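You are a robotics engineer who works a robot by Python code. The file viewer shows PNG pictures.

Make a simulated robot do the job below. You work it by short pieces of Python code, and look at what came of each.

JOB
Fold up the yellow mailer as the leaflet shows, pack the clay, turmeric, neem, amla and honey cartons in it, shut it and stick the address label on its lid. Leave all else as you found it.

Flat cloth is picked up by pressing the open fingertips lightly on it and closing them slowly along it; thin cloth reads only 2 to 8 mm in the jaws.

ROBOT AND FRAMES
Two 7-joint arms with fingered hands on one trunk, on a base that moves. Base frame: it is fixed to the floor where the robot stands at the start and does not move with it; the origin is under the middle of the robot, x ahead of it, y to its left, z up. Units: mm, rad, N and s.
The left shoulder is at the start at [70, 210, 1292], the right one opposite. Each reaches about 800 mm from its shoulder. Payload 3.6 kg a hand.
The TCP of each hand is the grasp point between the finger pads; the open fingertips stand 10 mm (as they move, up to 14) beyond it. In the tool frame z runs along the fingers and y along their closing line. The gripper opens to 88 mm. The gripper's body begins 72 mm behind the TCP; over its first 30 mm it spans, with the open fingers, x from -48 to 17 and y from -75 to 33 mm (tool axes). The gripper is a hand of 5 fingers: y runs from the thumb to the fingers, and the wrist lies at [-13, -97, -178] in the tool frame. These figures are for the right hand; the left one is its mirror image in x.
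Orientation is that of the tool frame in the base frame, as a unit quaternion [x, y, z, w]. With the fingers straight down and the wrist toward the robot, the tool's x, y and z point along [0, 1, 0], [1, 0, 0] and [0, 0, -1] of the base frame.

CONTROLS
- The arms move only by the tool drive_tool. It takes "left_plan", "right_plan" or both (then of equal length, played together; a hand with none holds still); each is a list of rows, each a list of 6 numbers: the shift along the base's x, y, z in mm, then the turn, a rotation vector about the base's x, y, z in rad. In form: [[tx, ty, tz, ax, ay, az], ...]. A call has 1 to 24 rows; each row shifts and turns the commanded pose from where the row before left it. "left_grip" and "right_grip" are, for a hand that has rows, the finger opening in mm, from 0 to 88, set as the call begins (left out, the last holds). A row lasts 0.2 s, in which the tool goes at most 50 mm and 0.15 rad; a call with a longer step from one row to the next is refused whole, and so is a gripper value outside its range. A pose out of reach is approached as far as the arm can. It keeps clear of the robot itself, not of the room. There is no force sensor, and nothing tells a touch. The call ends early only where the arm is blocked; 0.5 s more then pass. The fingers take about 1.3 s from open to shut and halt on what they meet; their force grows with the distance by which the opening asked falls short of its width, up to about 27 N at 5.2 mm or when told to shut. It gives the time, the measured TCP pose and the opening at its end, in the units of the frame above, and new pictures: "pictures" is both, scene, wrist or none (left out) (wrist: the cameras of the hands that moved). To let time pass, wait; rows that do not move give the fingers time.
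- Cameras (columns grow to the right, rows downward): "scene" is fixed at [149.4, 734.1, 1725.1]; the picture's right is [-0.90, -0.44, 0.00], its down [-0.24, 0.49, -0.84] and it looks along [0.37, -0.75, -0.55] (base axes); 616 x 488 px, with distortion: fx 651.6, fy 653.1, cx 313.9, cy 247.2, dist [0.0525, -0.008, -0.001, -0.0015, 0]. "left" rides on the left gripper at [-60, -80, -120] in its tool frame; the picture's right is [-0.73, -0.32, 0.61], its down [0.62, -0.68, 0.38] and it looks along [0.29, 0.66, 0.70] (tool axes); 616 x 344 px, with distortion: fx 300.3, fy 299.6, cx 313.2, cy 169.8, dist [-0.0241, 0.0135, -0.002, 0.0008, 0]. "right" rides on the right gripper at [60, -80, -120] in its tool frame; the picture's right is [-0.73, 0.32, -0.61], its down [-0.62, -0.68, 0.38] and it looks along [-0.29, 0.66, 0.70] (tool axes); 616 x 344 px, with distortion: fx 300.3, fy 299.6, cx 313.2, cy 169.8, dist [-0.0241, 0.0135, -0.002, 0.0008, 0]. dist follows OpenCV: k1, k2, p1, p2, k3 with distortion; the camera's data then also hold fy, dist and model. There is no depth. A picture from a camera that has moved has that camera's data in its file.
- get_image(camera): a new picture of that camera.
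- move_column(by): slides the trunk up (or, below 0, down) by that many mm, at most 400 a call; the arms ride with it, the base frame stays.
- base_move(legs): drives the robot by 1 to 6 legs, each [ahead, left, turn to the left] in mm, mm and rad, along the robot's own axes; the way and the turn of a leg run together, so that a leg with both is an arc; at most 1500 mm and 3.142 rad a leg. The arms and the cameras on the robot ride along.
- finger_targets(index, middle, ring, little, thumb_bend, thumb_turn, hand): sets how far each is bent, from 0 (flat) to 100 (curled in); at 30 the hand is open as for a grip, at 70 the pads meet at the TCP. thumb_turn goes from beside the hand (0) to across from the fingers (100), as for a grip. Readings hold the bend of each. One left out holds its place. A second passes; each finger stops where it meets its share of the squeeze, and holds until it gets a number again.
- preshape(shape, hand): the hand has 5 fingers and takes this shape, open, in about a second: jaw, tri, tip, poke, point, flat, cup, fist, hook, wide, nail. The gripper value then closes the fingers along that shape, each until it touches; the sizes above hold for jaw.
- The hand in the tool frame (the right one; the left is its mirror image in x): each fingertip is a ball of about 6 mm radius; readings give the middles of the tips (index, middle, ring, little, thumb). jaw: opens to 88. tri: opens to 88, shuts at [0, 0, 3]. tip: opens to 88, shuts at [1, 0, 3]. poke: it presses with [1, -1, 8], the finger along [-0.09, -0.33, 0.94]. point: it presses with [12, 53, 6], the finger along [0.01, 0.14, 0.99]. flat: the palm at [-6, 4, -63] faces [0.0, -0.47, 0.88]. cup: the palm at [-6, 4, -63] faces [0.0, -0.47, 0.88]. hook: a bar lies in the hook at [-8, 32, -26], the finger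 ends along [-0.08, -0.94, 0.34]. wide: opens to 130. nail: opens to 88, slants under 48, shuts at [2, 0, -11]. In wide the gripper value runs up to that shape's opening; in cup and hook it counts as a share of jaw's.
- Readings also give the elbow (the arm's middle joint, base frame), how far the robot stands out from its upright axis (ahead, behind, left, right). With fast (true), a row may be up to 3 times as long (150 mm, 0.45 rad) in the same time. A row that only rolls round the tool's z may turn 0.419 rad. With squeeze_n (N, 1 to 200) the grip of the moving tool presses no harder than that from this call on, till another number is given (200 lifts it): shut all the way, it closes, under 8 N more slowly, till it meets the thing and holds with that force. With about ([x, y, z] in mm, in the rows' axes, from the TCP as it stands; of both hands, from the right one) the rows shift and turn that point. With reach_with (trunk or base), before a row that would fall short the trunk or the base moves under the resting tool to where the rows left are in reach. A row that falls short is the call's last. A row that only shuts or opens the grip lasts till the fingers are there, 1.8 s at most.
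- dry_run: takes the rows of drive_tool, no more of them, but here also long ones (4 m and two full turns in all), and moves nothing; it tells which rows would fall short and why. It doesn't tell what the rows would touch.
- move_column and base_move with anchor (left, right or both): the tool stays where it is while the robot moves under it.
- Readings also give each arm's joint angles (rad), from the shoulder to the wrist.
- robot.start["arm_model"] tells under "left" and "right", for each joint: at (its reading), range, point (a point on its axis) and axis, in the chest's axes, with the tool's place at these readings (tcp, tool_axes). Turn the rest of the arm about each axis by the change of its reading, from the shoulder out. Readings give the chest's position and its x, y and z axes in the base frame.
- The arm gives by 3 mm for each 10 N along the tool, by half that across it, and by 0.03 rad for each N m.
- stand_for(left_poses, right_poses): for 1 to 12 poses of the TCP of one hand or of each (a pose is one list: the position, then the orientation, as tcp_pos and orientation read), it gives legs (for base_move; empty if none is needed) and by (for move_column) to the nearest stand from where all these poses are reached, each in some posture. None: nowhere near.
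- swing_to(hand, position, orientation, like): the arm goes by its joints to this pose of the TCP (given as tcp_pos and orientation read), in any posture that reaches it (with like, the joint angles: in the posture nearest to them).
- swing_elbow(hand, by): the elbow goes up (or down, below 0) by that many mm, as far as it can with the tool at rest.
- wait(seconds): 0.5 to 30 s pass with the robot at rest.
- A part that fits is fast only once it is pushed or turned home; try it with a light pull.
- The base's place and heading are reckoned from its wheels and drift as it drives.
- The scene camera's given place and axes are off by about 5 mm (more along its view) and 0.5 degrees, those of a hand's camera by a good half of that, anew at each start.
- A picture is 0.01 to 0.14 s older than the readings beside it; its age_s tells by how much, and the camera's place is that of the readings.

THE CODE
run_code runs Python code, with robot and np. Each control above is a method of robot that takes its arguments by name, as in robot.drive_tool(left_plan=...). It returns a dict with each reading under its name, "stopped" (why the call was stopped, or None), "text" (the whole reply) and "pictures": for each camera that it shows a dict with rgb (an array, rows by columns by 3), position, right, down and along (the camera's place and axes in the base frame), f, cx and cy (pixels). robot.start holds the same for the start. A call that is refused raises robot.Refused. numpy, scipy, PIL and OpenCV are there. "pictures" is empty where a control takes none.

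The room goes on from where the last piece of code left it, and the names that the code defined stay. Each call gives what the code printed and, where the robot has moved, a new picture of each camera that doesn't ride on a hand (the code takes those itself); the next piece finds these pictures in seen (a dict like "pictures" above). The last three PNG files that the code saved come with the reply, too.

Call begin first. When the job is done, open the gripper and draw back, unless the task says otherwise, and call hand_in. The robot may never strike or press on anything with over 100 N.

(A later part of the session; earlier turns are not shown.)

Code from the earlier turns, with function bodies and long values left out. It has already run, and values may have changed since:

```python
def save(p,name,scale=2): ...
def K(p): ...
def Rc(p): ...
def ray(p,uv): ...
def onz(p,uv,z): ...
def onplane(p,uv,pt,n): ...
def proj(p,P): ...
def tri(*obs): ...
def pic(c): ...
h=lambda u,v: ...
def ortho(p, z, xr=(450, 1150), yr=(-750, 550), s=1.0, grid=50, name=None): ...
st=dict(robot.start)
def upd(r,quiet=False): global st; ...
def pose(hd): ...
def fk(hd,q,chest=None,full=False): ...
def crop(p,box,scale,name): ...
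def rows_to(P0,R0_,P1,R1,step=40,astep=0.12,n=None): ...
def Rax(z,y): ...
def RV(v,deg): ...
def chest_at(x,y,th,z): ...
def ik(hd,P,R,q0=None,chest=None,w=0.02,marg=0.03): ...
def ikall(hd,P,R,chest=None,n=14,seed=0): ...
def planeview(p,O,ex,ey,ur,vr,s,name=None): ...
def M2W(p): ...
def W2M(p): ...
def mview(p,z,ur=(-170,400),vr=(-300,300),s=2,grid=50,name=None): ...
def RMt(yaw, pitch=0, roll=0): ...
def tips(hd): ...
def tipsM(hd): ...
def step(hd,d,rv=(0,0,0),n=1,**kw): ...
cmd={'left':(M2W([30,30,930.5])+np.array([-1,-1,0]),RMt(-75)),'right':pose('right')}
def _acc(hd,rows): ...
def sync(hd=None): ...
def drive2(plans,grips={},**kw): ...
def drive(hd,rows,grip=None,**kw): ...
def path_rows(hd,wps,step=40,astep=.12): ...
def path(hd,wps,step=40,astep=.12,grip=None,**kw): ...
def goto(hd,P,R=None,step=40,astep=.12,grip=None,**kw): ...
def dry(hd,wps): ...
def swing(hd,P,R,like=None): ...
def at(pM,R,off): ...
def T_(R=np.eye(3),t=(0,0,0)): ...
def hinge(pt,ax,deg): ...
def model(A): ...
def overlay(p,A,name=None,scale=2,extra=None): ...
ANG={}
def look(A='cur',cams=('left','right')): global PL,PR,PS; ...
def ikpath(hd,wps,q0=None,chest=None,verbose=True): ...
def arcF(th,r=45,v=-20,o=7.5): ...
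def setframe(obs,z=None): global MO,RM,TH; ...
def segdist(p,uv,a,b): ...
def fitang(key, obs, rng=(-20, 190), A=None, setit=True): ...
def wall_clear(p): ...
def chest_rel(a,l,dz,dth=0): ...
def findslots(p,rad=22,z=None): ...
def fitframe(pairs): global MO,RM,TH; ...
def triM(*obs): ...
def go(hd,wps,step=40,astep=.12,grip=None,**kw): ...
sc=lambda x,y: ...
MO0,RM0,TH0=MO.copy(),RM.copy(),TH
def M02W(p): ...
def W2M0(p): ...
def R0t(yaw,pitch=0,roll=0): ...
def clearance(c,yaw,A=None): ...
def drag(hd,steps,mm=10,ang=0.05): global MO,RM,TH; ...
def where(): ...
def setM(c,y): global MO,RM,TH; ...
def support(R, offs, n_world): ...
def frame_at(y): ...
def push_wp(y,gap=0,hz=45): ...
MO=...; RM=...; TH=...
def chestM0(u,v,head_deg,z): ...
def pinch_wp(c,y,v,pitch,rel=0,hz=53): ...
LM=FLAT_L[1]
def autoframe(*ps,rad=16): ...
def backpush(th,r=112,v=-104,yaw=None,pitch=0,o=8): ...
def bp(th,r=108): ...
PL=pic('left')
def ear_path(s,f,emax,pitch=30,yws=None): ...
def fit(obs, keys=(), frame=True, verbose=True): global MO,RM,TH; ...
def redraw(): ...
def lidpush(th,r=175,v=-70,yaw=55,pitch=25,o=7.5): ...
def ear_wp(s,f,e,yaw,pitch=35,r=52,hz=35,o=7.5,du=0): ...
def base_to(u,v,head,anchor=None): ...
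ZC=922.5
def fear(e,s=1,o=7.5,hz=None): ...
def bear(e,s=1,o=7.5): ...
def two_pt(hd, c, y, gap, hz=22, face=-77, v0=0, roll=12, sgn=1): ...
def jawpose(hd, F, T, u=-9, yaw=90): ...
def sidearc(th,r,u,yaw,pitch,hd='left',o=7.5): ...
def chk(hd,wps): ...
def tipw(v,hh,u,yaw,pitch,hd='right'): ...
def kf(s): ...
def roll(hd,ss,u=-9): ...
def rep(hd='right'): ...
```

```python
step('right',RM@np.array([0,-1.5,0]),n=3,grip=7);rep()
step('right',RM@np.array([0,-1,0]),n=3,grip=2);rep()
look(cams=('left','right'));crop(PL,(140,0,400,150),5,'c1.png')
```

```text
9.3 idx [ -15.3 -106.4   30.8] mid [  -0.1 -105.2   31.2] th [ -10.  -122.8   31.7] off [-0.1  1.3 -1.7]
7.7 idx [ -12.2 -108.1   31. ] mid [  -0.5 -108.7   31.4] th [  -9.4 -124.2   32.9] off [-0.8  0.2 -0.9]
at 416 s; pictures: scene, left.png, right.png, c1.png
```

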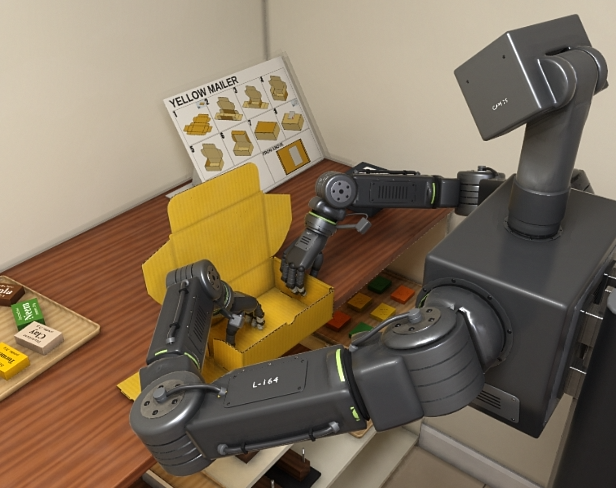

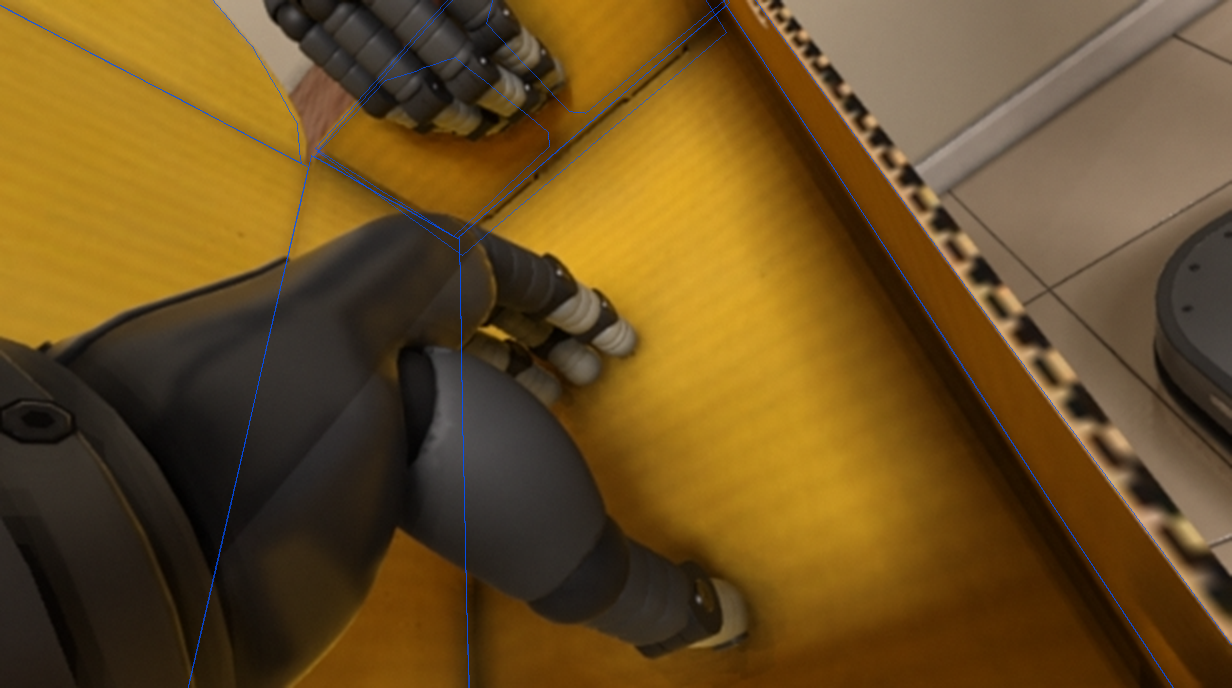

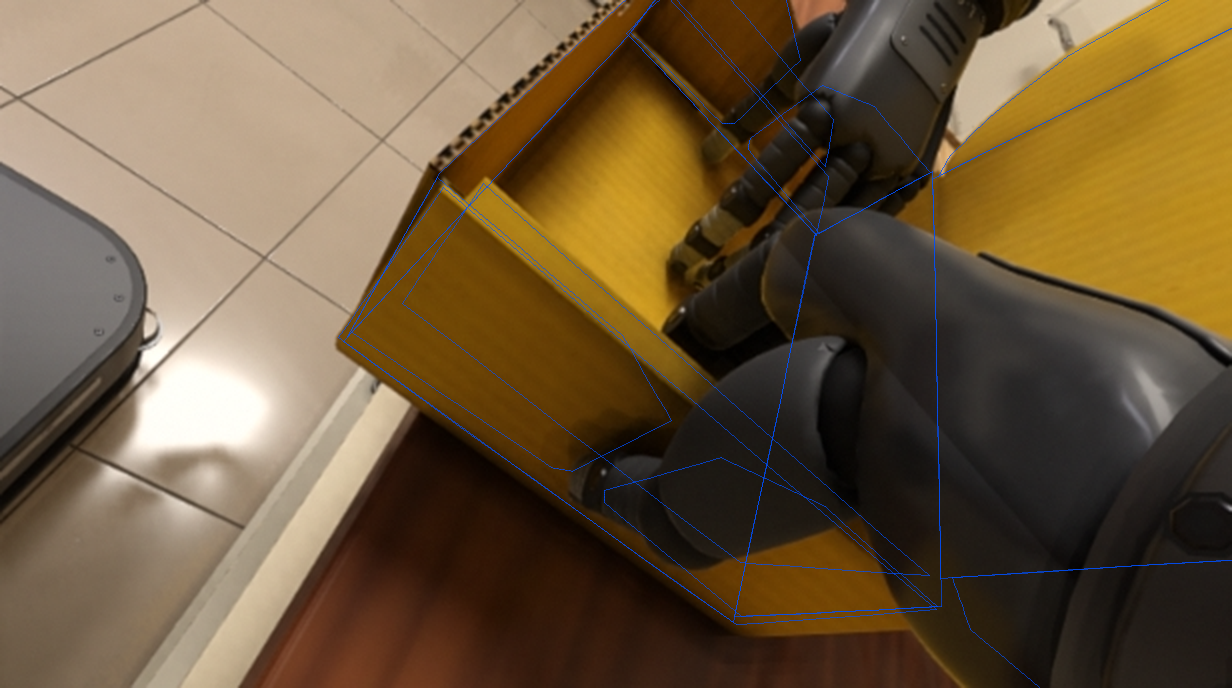

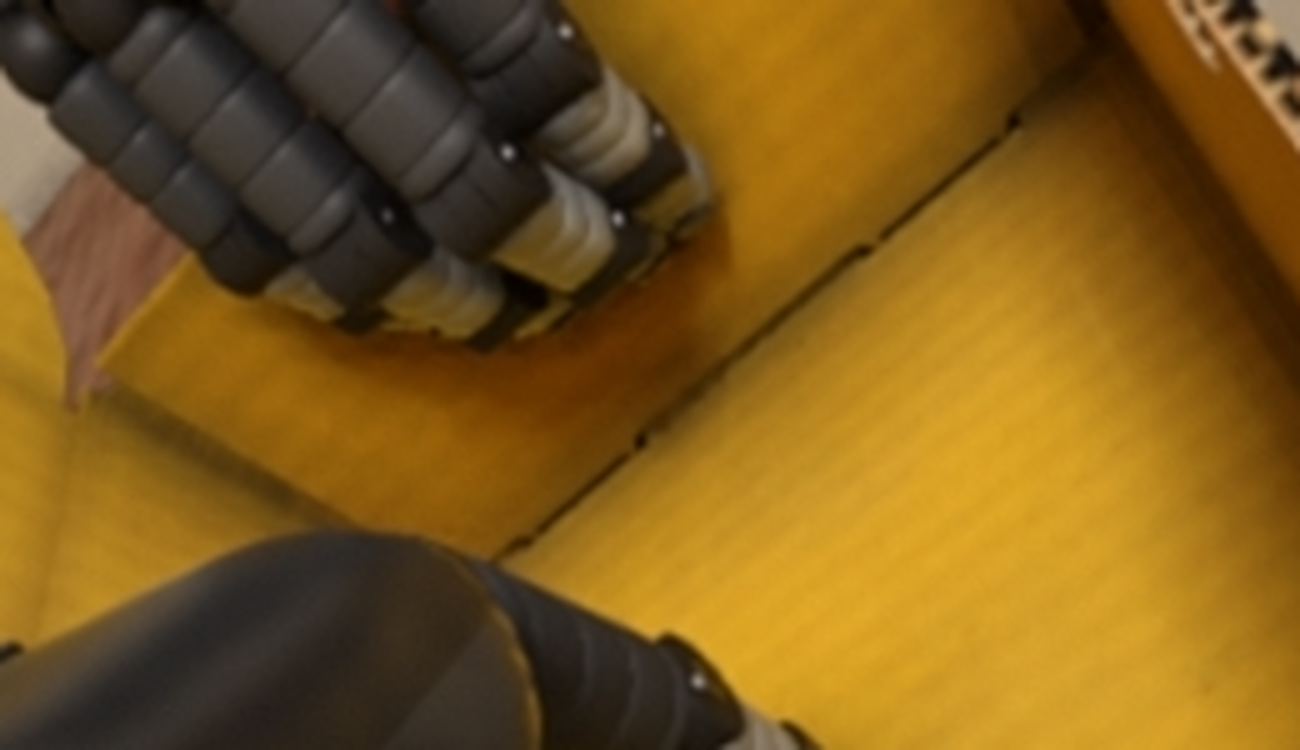

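```python
step('right',[0,0,-4],n=3);rep()
step('right',[0,0,2],n=1)
step('right',[0,0,0],n=3,grip=16);rep()
step('right',[0,0,0],n=3,grip=40);rep()
ANG['SR']=90;ANG['IR']=180
look(cams=('left','scene'));crop(PL,(140,0,400,150),5,'c1.png')
```

```text
7.7 idx [ -10.2 -108.8   30.5] mid [  -0.3 -108.6   30.9] th [  -9.2 -124.2   32.4] off [-0.6  0.3  2.6]
16.6 idx [ -10.8 -107.1   30. ] mid [   1.7 -106.    31. ] th [  -7.9 -132.1   32.8] off [ 1.2 -1.2  0.4]
40.6 idx [-14.  -93.3  29.9] mid [ -0.2 -93.8  30.2] th [  -9.5 -145.9   30.5] off [-0.5 -1.2  0.3]
at 420 s; pictures: scene, left.png, scene.png, c1.png
```

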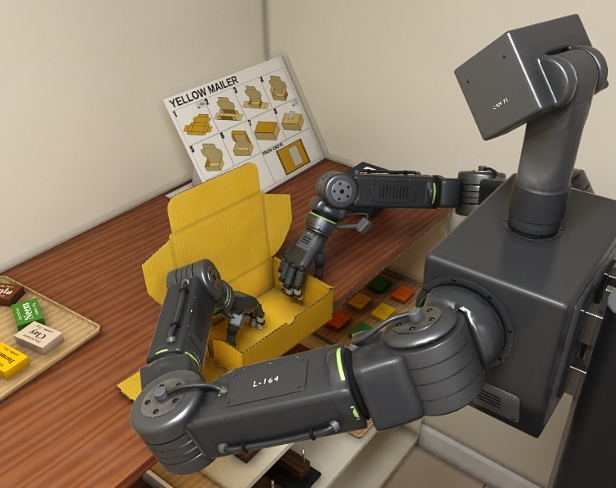

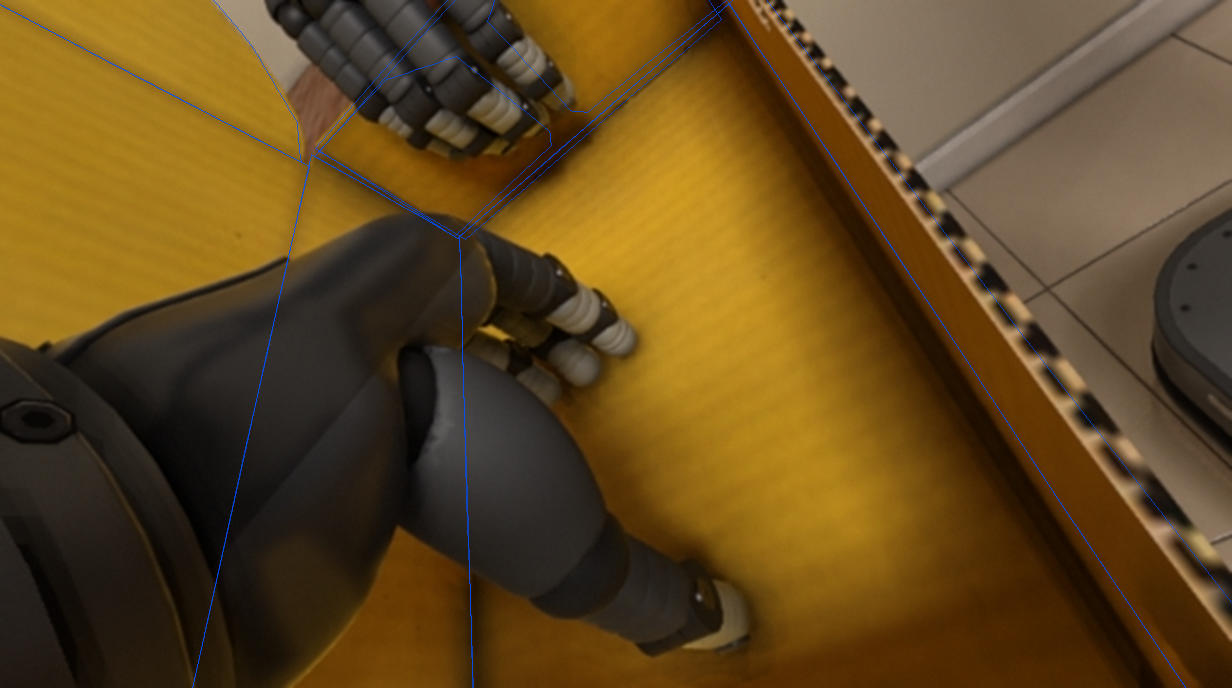

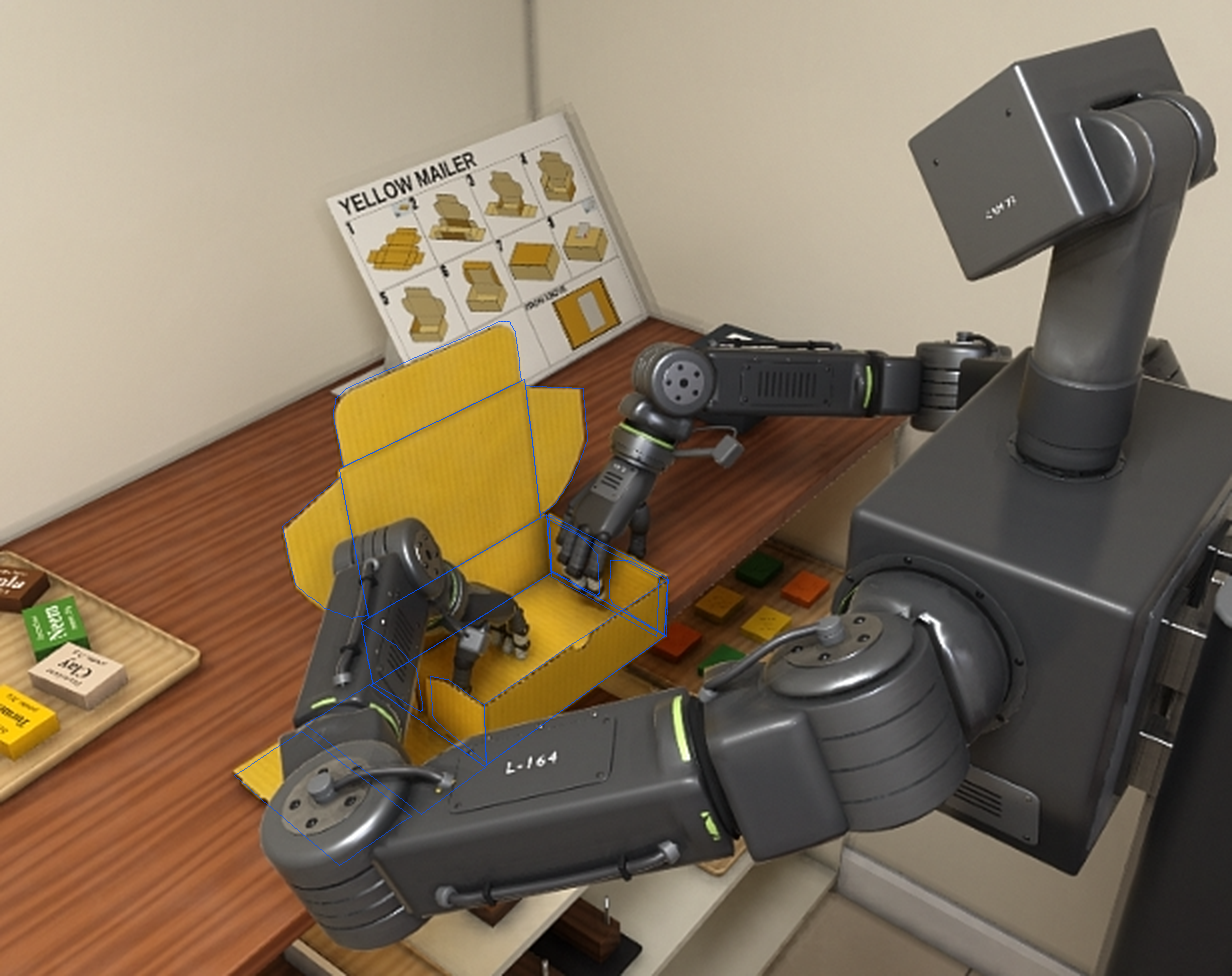

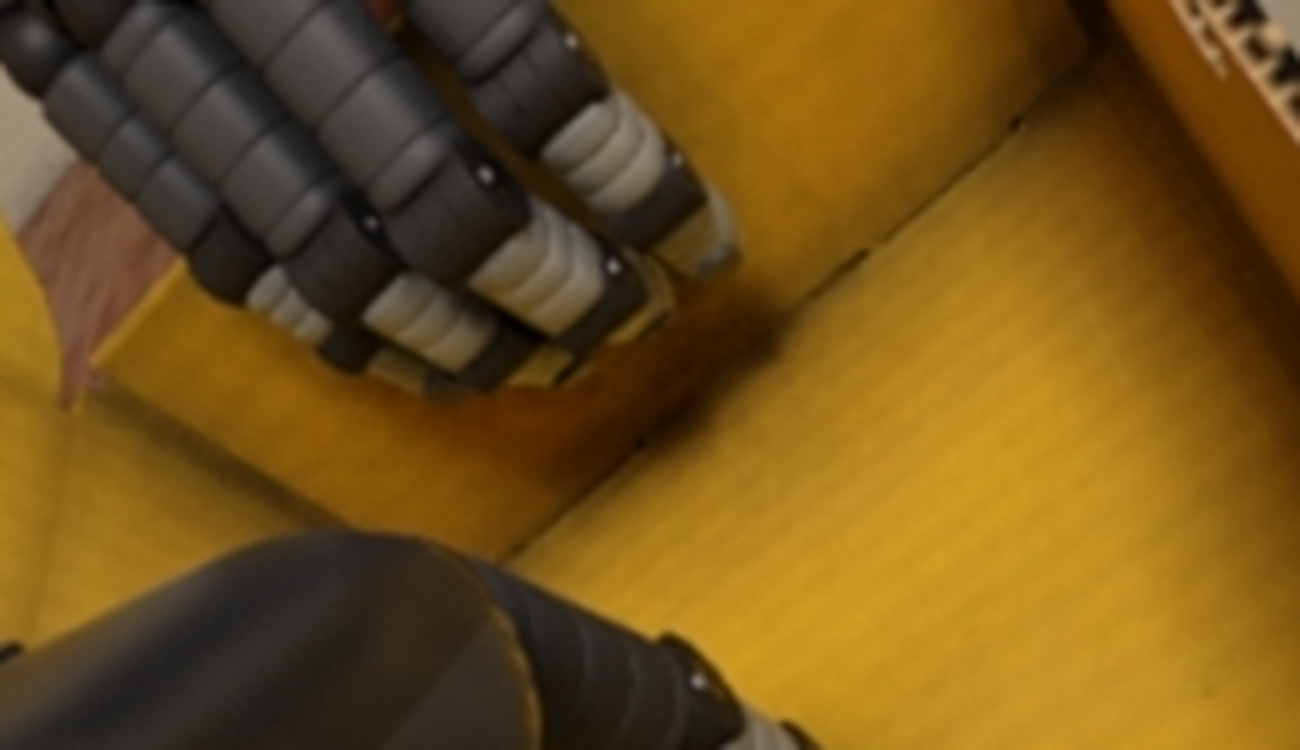

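```python
go('right',[(M2W([-9,-116.5,ZC+36]),RMt(90,0))],step=4,grip=30)
step('right',[0,0,0],n=4,grip=4);rep()
go('left',[(M2W([-3,42,960]),RMt(-80)),(M2W([-8,55,1045]),RMt(-78)),(M2W([-30,230,1080]),RMt(-65,5))],step=30)
# turn about the box centre
c0=W2M0(MO)[:2];y0=np.degrees(TH-TH0);c1=np.array([-36,40.]);y1=0.0
Pm=W2M(cmd['right'][0]);Rm=RM.T@cmd['right'][1]
wps=[]
for s in np.linspace(0,1,5)[1:]:
    setM(c0+(c1-c0)*s,y0+(y1-y0)*s);wps.append((M2W(Pm),RM@Rm))
go('right',wps,step=4,astep=.03);rep()
look(cams=('left','right','scene'))
```

```text
every row is in reach
6.3 idx [ -14.6 -107.9   32.2] mid [   0.5 -107.9   31.6] th [ -10.  -124.8   35.4] off [-0.2 -0.2 -0.6]
every row is in reach
every row is in reach
6.6 idx [ -13.1 -108.7   31.8] mid [   0.6 -108.3   32.6] th [  -9.1 -126.8   33.4] off [ 0.5 -1.1 -0.7]
at 429 s; pictures: scene, left.png, right.png, scene.png
```

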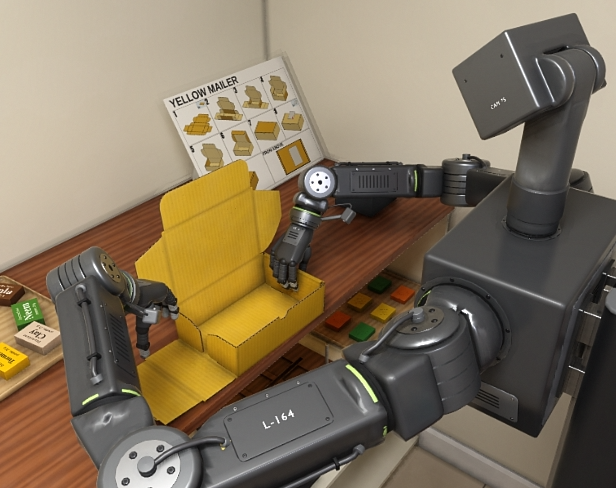

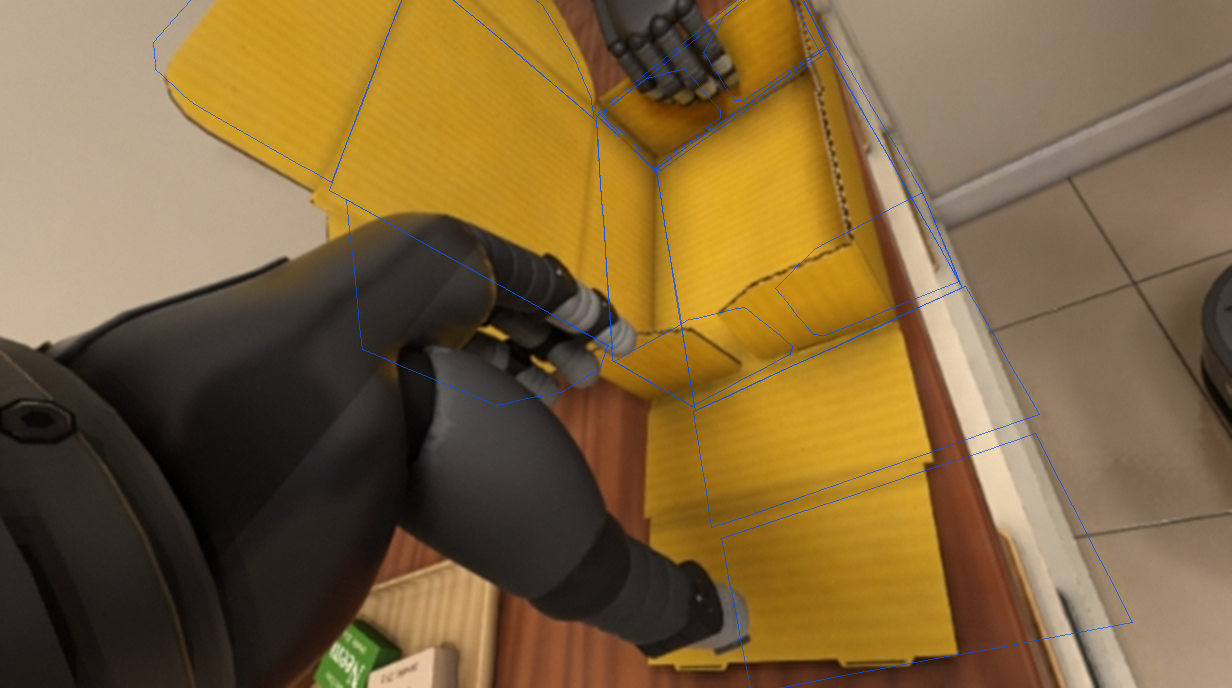

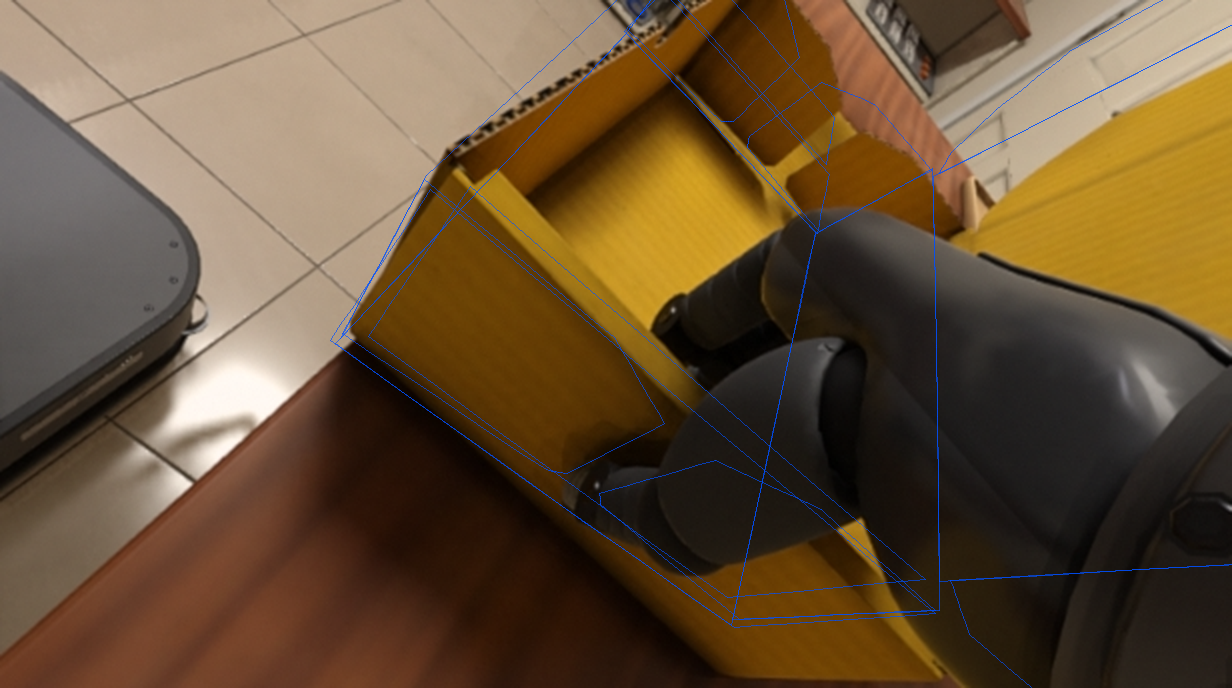

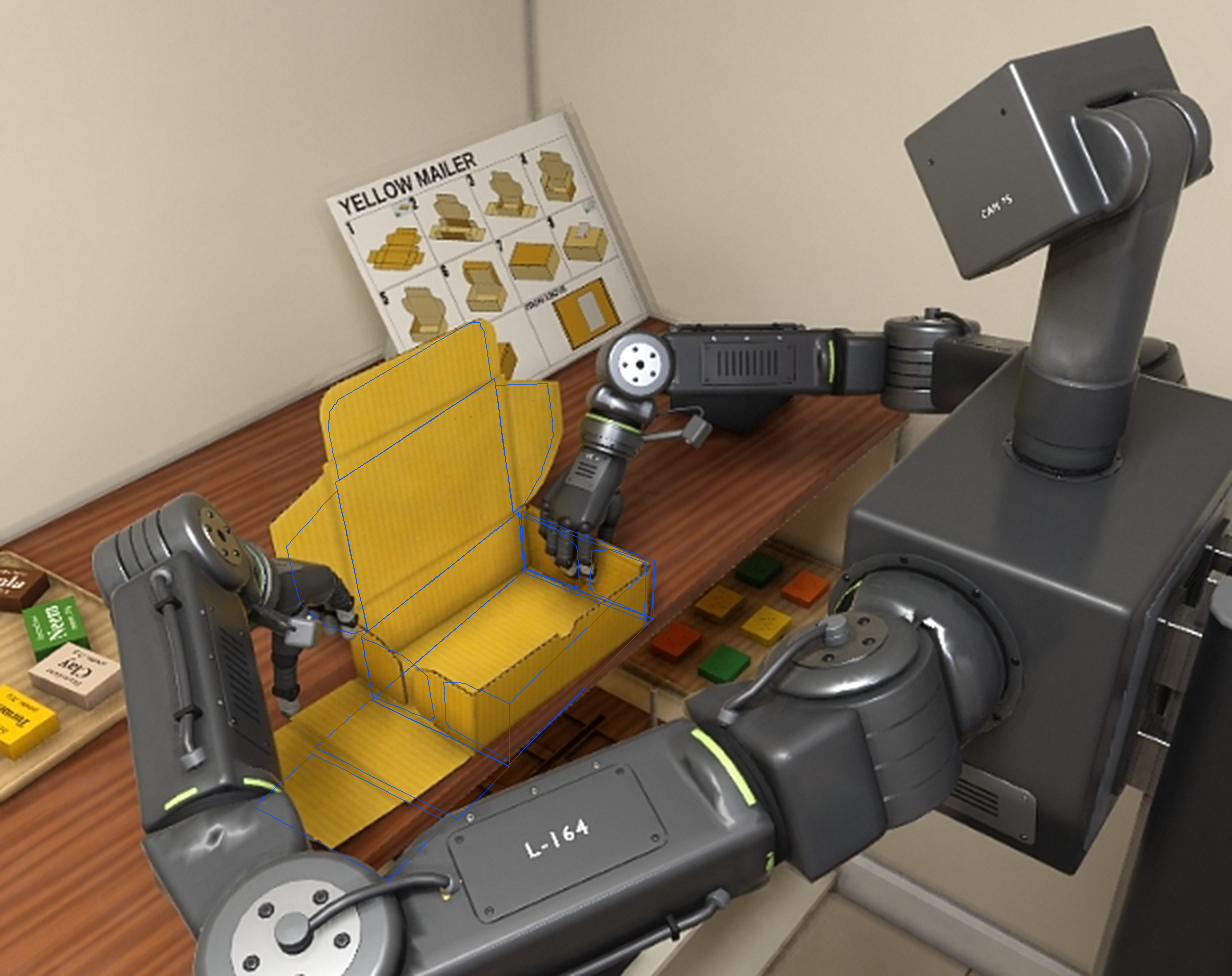

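```python
step('right',[0,0,0],n=4,grip=45)
go('right',[(M2W([-9,-116,1030]),RMt(88,0)),(M2W([-25,-230,1080]),RMt(62,5))],step=25)
fit([(PL,(957,655),('IL',2)),(PL,(648,664),('IL',1)),(PL,(934,463),('SL',2)),(PL,(898,320),('SL',3)),(PL,(645,517),('SL',1))])
look(cams=('left','right','scene'))
```

```text
every row is in reach
res [1.2 0.9 2.  1.8 1.3] {}
centre M0 [-20.4  33.6] yaw -8.4
at 434 s; pictures: scene, left.png, right.png, scene.png
```

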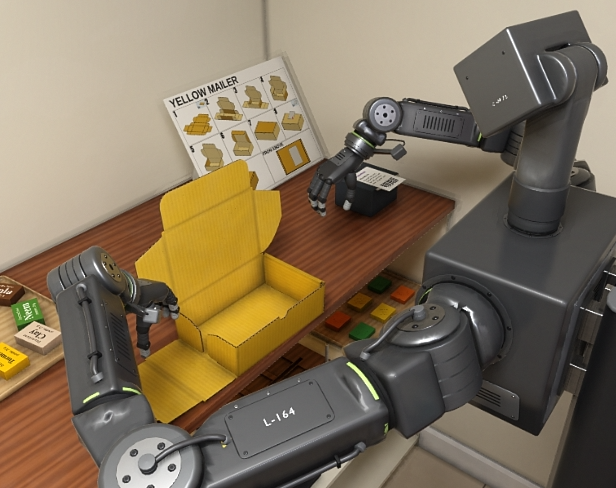

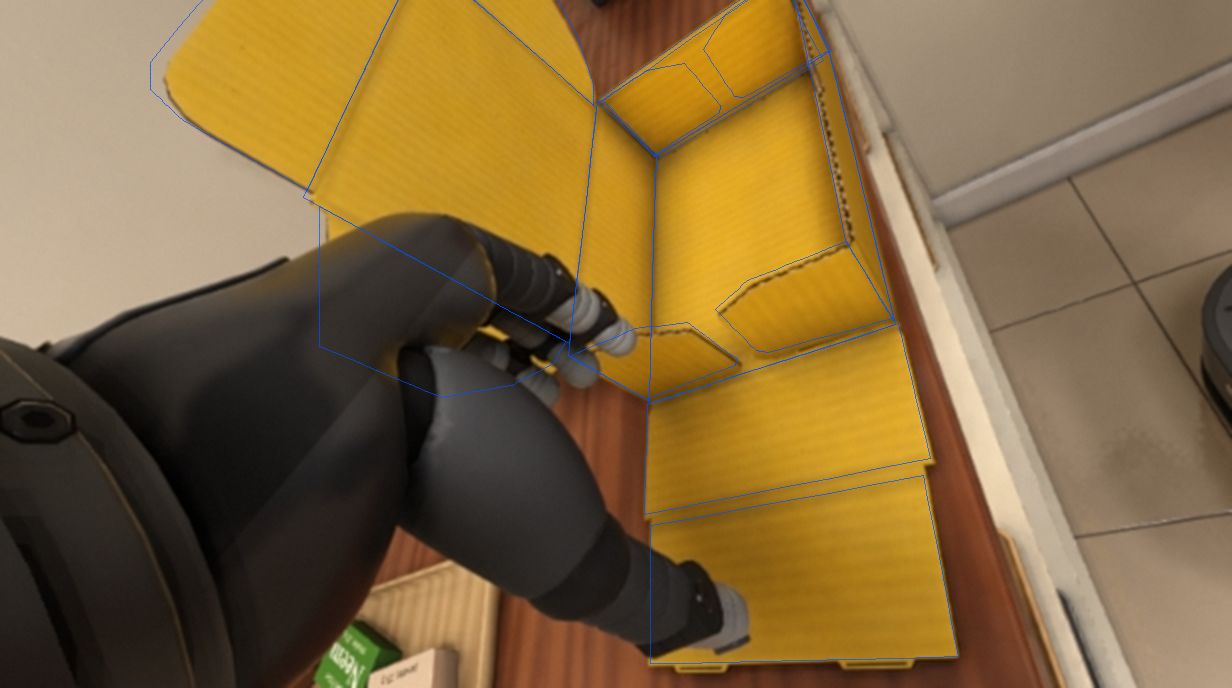

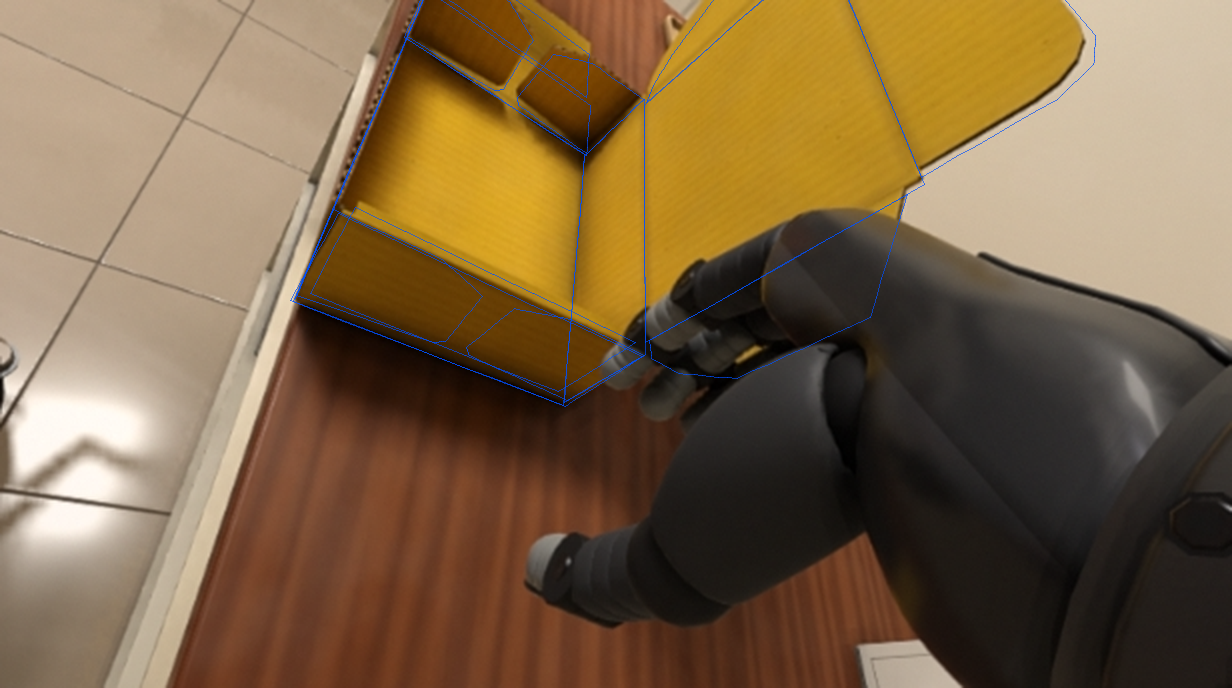

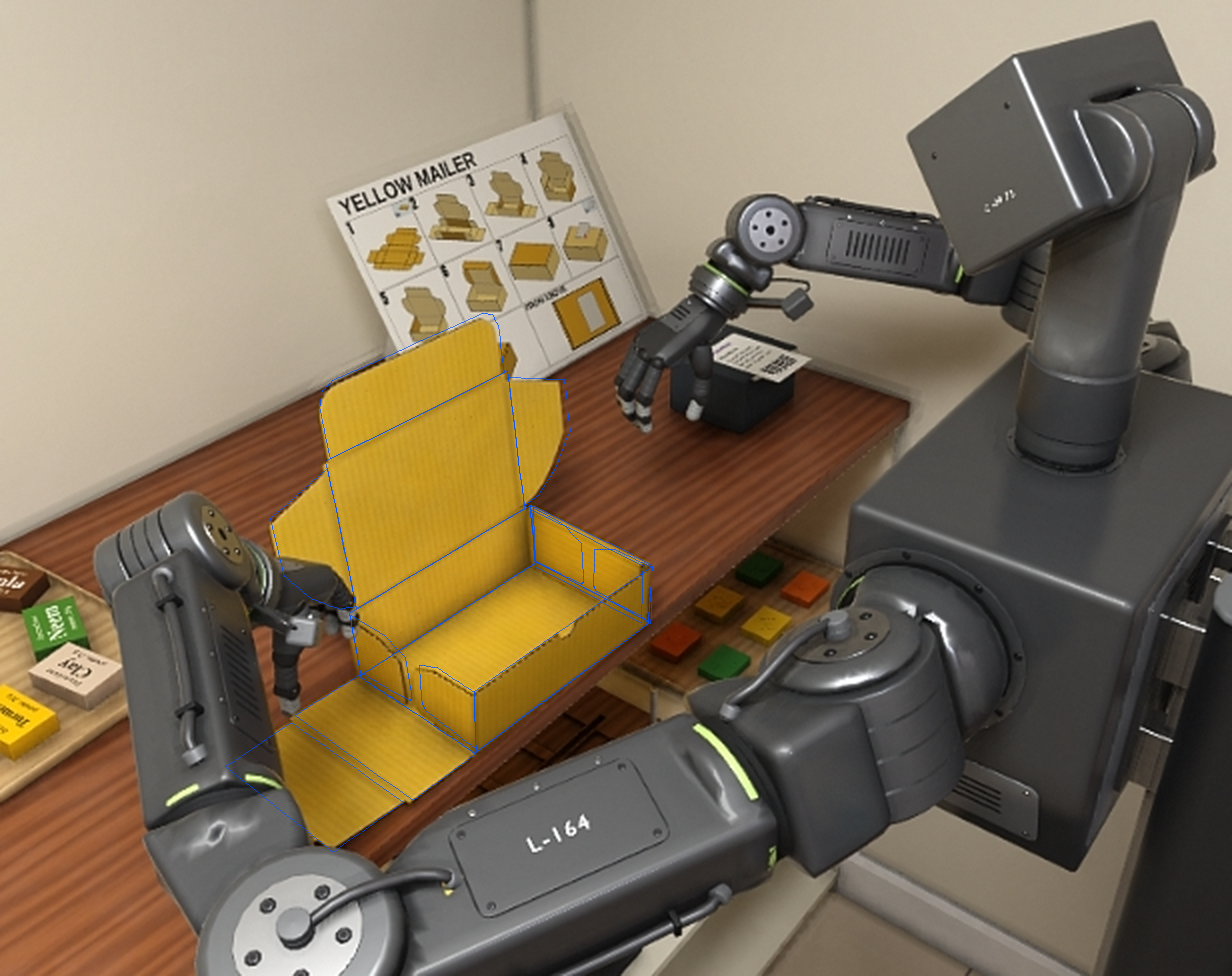

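```python
c0=W2M0(MO)[:2];y0=np.degrees(TH-TH0);c1=np.array([-41,34.]);y1=-1.5
w0=two_pt('left',c0,y0,22,hz=115,v0=35);w1=two_pt('left',c0,y0,18,hz=20,v0=35)
ws=[two_pt('left',c0,y0,3,hz=20,v0=35)]+[two_pt('left',c0+(c1-c0)*s,y0+(y1-y0)*s,0,hz=20,v0=35) for s in(.25,.5,.75,1)]
chk('left',[w0,w1,ws[-1]])
go('left',[(M2W([-30,130,1070]),RMt(-75,2)),w0],grip=88)
go('left',[w1],step=25)
print(tipsM('left').round(1))
go('left',ws,step=5,astep=.03)
go('left',[two_pt('left',c1,y1,15,hz=22,v0=35),two_pt('left',c1,y1,22,hz=115,v0=35)],step=20)
setM(c1,y1)
go('left',[(M2W([-25,230,1080]),RMt(-65,5))])
look(cams=('left','right','scene'))
```

```text
[ 1.29  0.58 -1.24  1.57  1.87 -1.33 -0.6 ] 0.0 0.0 elb [-212.  334. 1168.] wr [  -1.  135. 1210.] wall 1029 818
[ 1.14  0.57 -1.31  1.51  1.79 -1.2  -0.73] 0.0 0.0 elb [-224.  329. 1126.] wr [  -5.  135. 1115.] wall 1025 818
[ 1.1   0.67 -1.33  1.77  1.66 -1.07 -0.45] 0.0 0.0 elb [-245.  355. 1122.] wr [ -60.  128. 1115.] wall 1052 815
every row is in reach
every row is in reach
[[-50.8 -13.4 941.5]
 [-35.3 -14.6 938. ]
 [-20.6 -13.6 938. ]
 [ -6.5  -9.3 950.2]
 [-50.6  84.5 942.9]]
every row is in reach
every row is in reach
every row is in reach
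at 446 s; pictures: scene, left.png, right.png, scene.png
```

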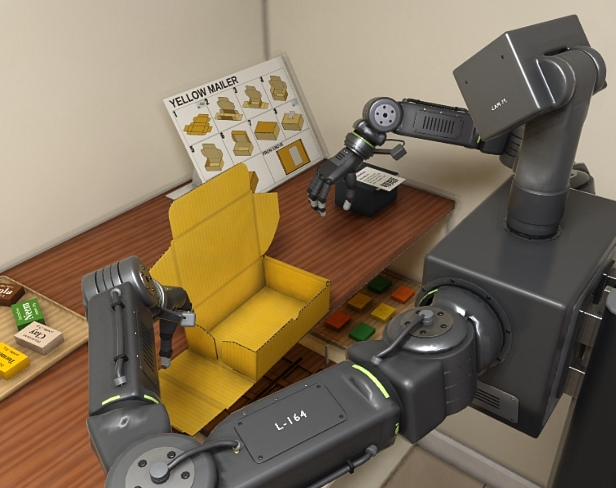

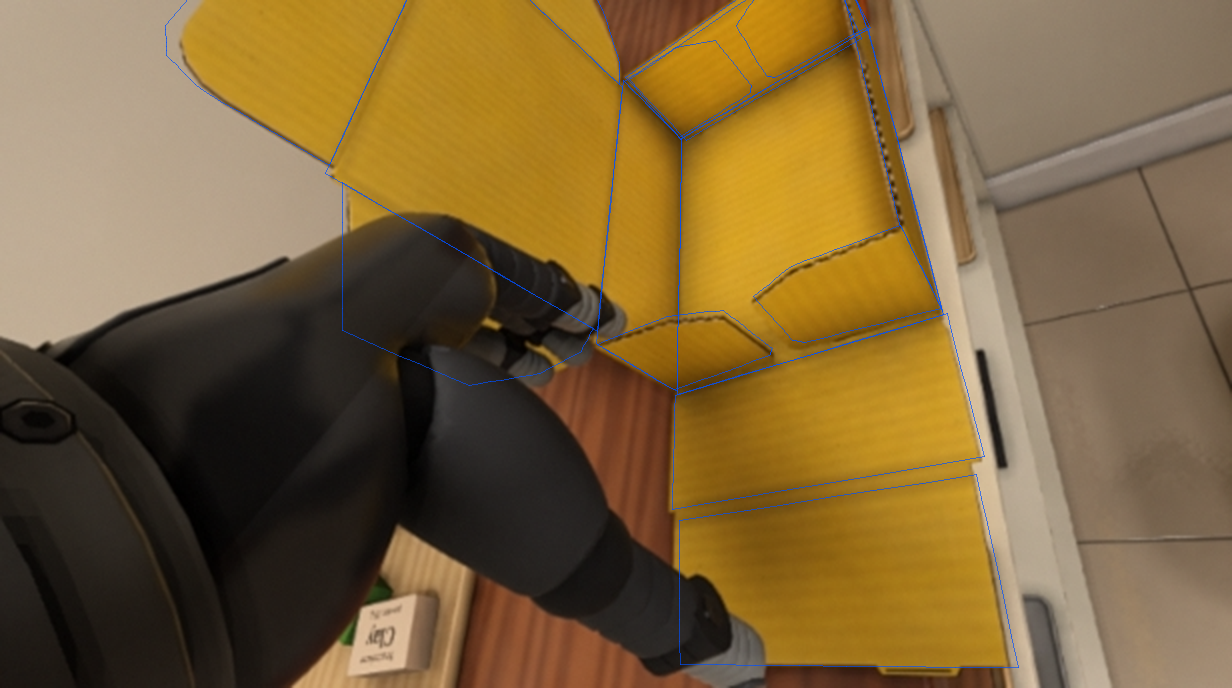

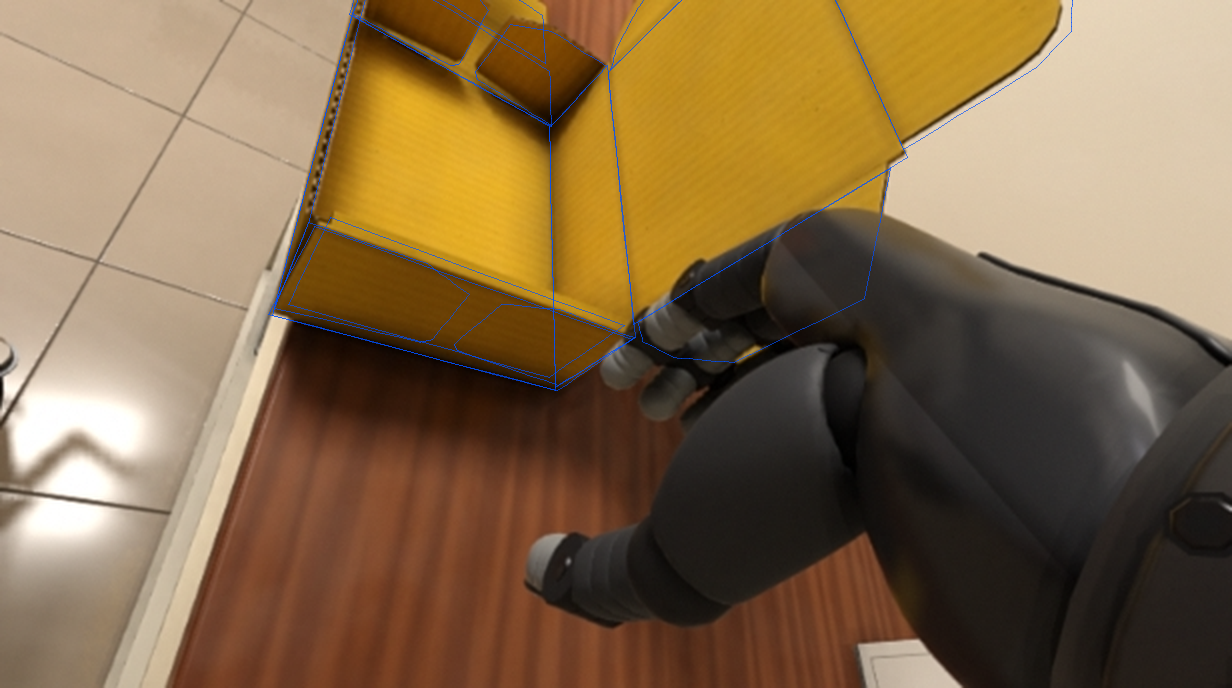

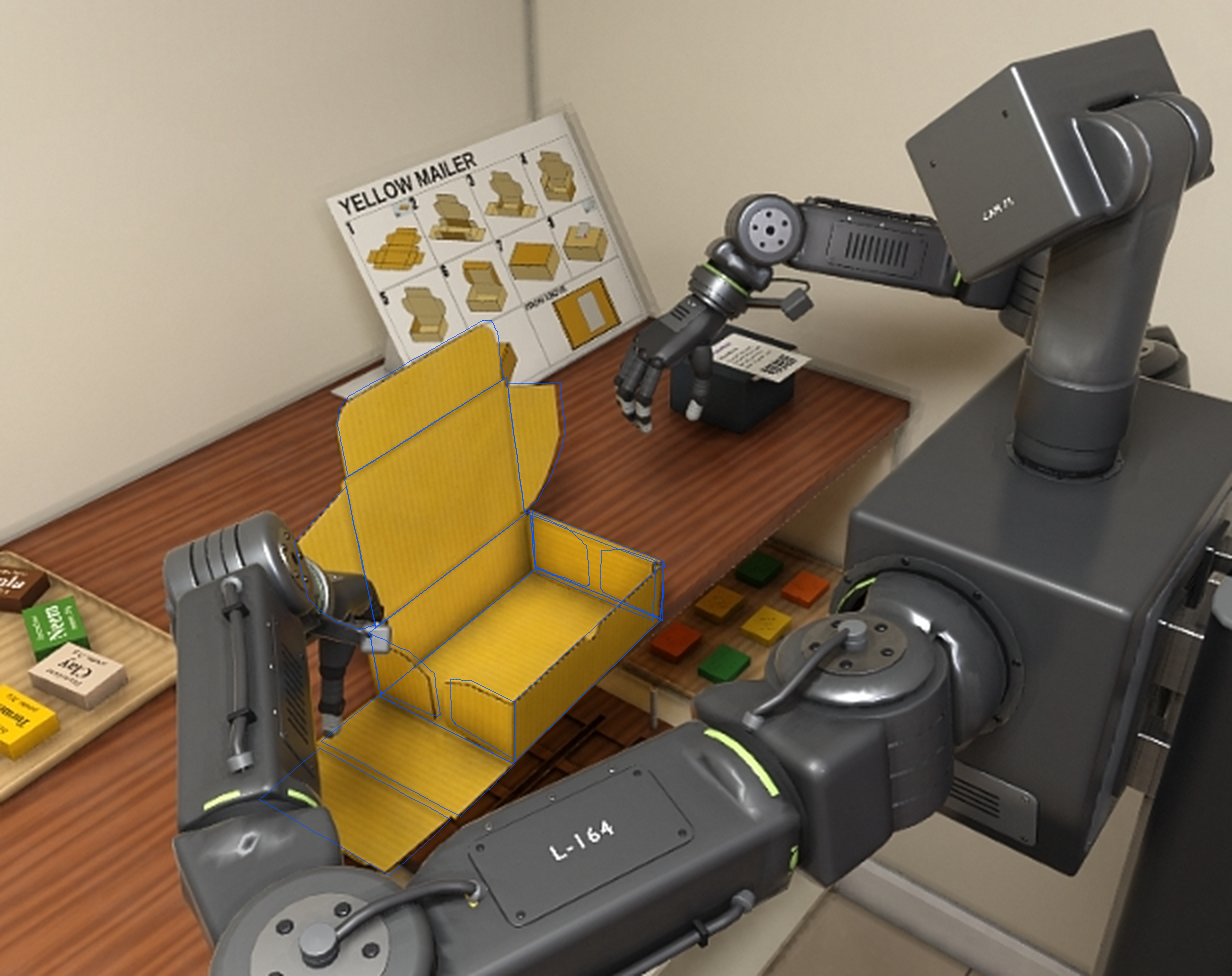

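```python
print([W2M(onz(PL,h(*uv),921)).round(1) for uv in[(946,682),(1014,666)]], 'edge by map', [W2M(M02W([-101.7+0.0917*v,v,921])).round(1) for v in(230,290)])
setM(c1+[0.7,0],y1-0.3)
R=RMt(80)
go('right',[(M2W([-8,-130,1075]),RMt(72,3)),(M2W([-3,-38,1045]),R),(M2W([-3,-34,940]),R)],grip=66)
go('right',[(M2W([-3,-34,927]),R)],step=4)
print(tipsM('right').round(1))
go('left',[at([0,215,ZC+115],RMt(-58,28),LM)],step=30,astep=.08)
upd(robot.preshape(shape='flat',hand='left'))
r=upd(robot.swing_elbow(hand='left',by=-150));print(st['left_joint angles'],W2M(st['left_elbow']).round(),W2M(pose('left')[0]).round(1),W2M(cmd['left'][0]).round(1))
print(tipsM('left').round(1))
look(cams=('left','right','scene'))
```

```text
[array([-47.1, 271. , 921. ]), array([-70.6, 265.5, 921. ])] edge by map [array([-44.7, 194.9, 921. ]), array([-40.8, 255. , 921. ])]
every row is in reach
every row is in reach
right off cmd by (M) [1.3 0.  4.6] 0.008
[[ -0.    5.5 929. ]
 [ 15.5   3.2 929.3]
 [ 28.9   0.9 931. ]
 [ 40.3  -2.3 944.2]
 [ -9.7 -73.3 929.1]]
every row is in reach
[-0.154, 0.972, 0.161, 1.955, 1.852, -0.956, -0.942] [-413.  477. 1054.] [-44.8 271.6 981.4] [-45.3 270.6 981.5]
[[ -20.8  213.9 1036.6]
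 [   0.5  216.5 1037.4]
 [  11.2  232.  1037.6]
 [  16.5  260.7 1035.1]
 [ -61.   233.4 1038.6]]
at 457 s; pictures: scene, left.png, right.png, scene.png
```

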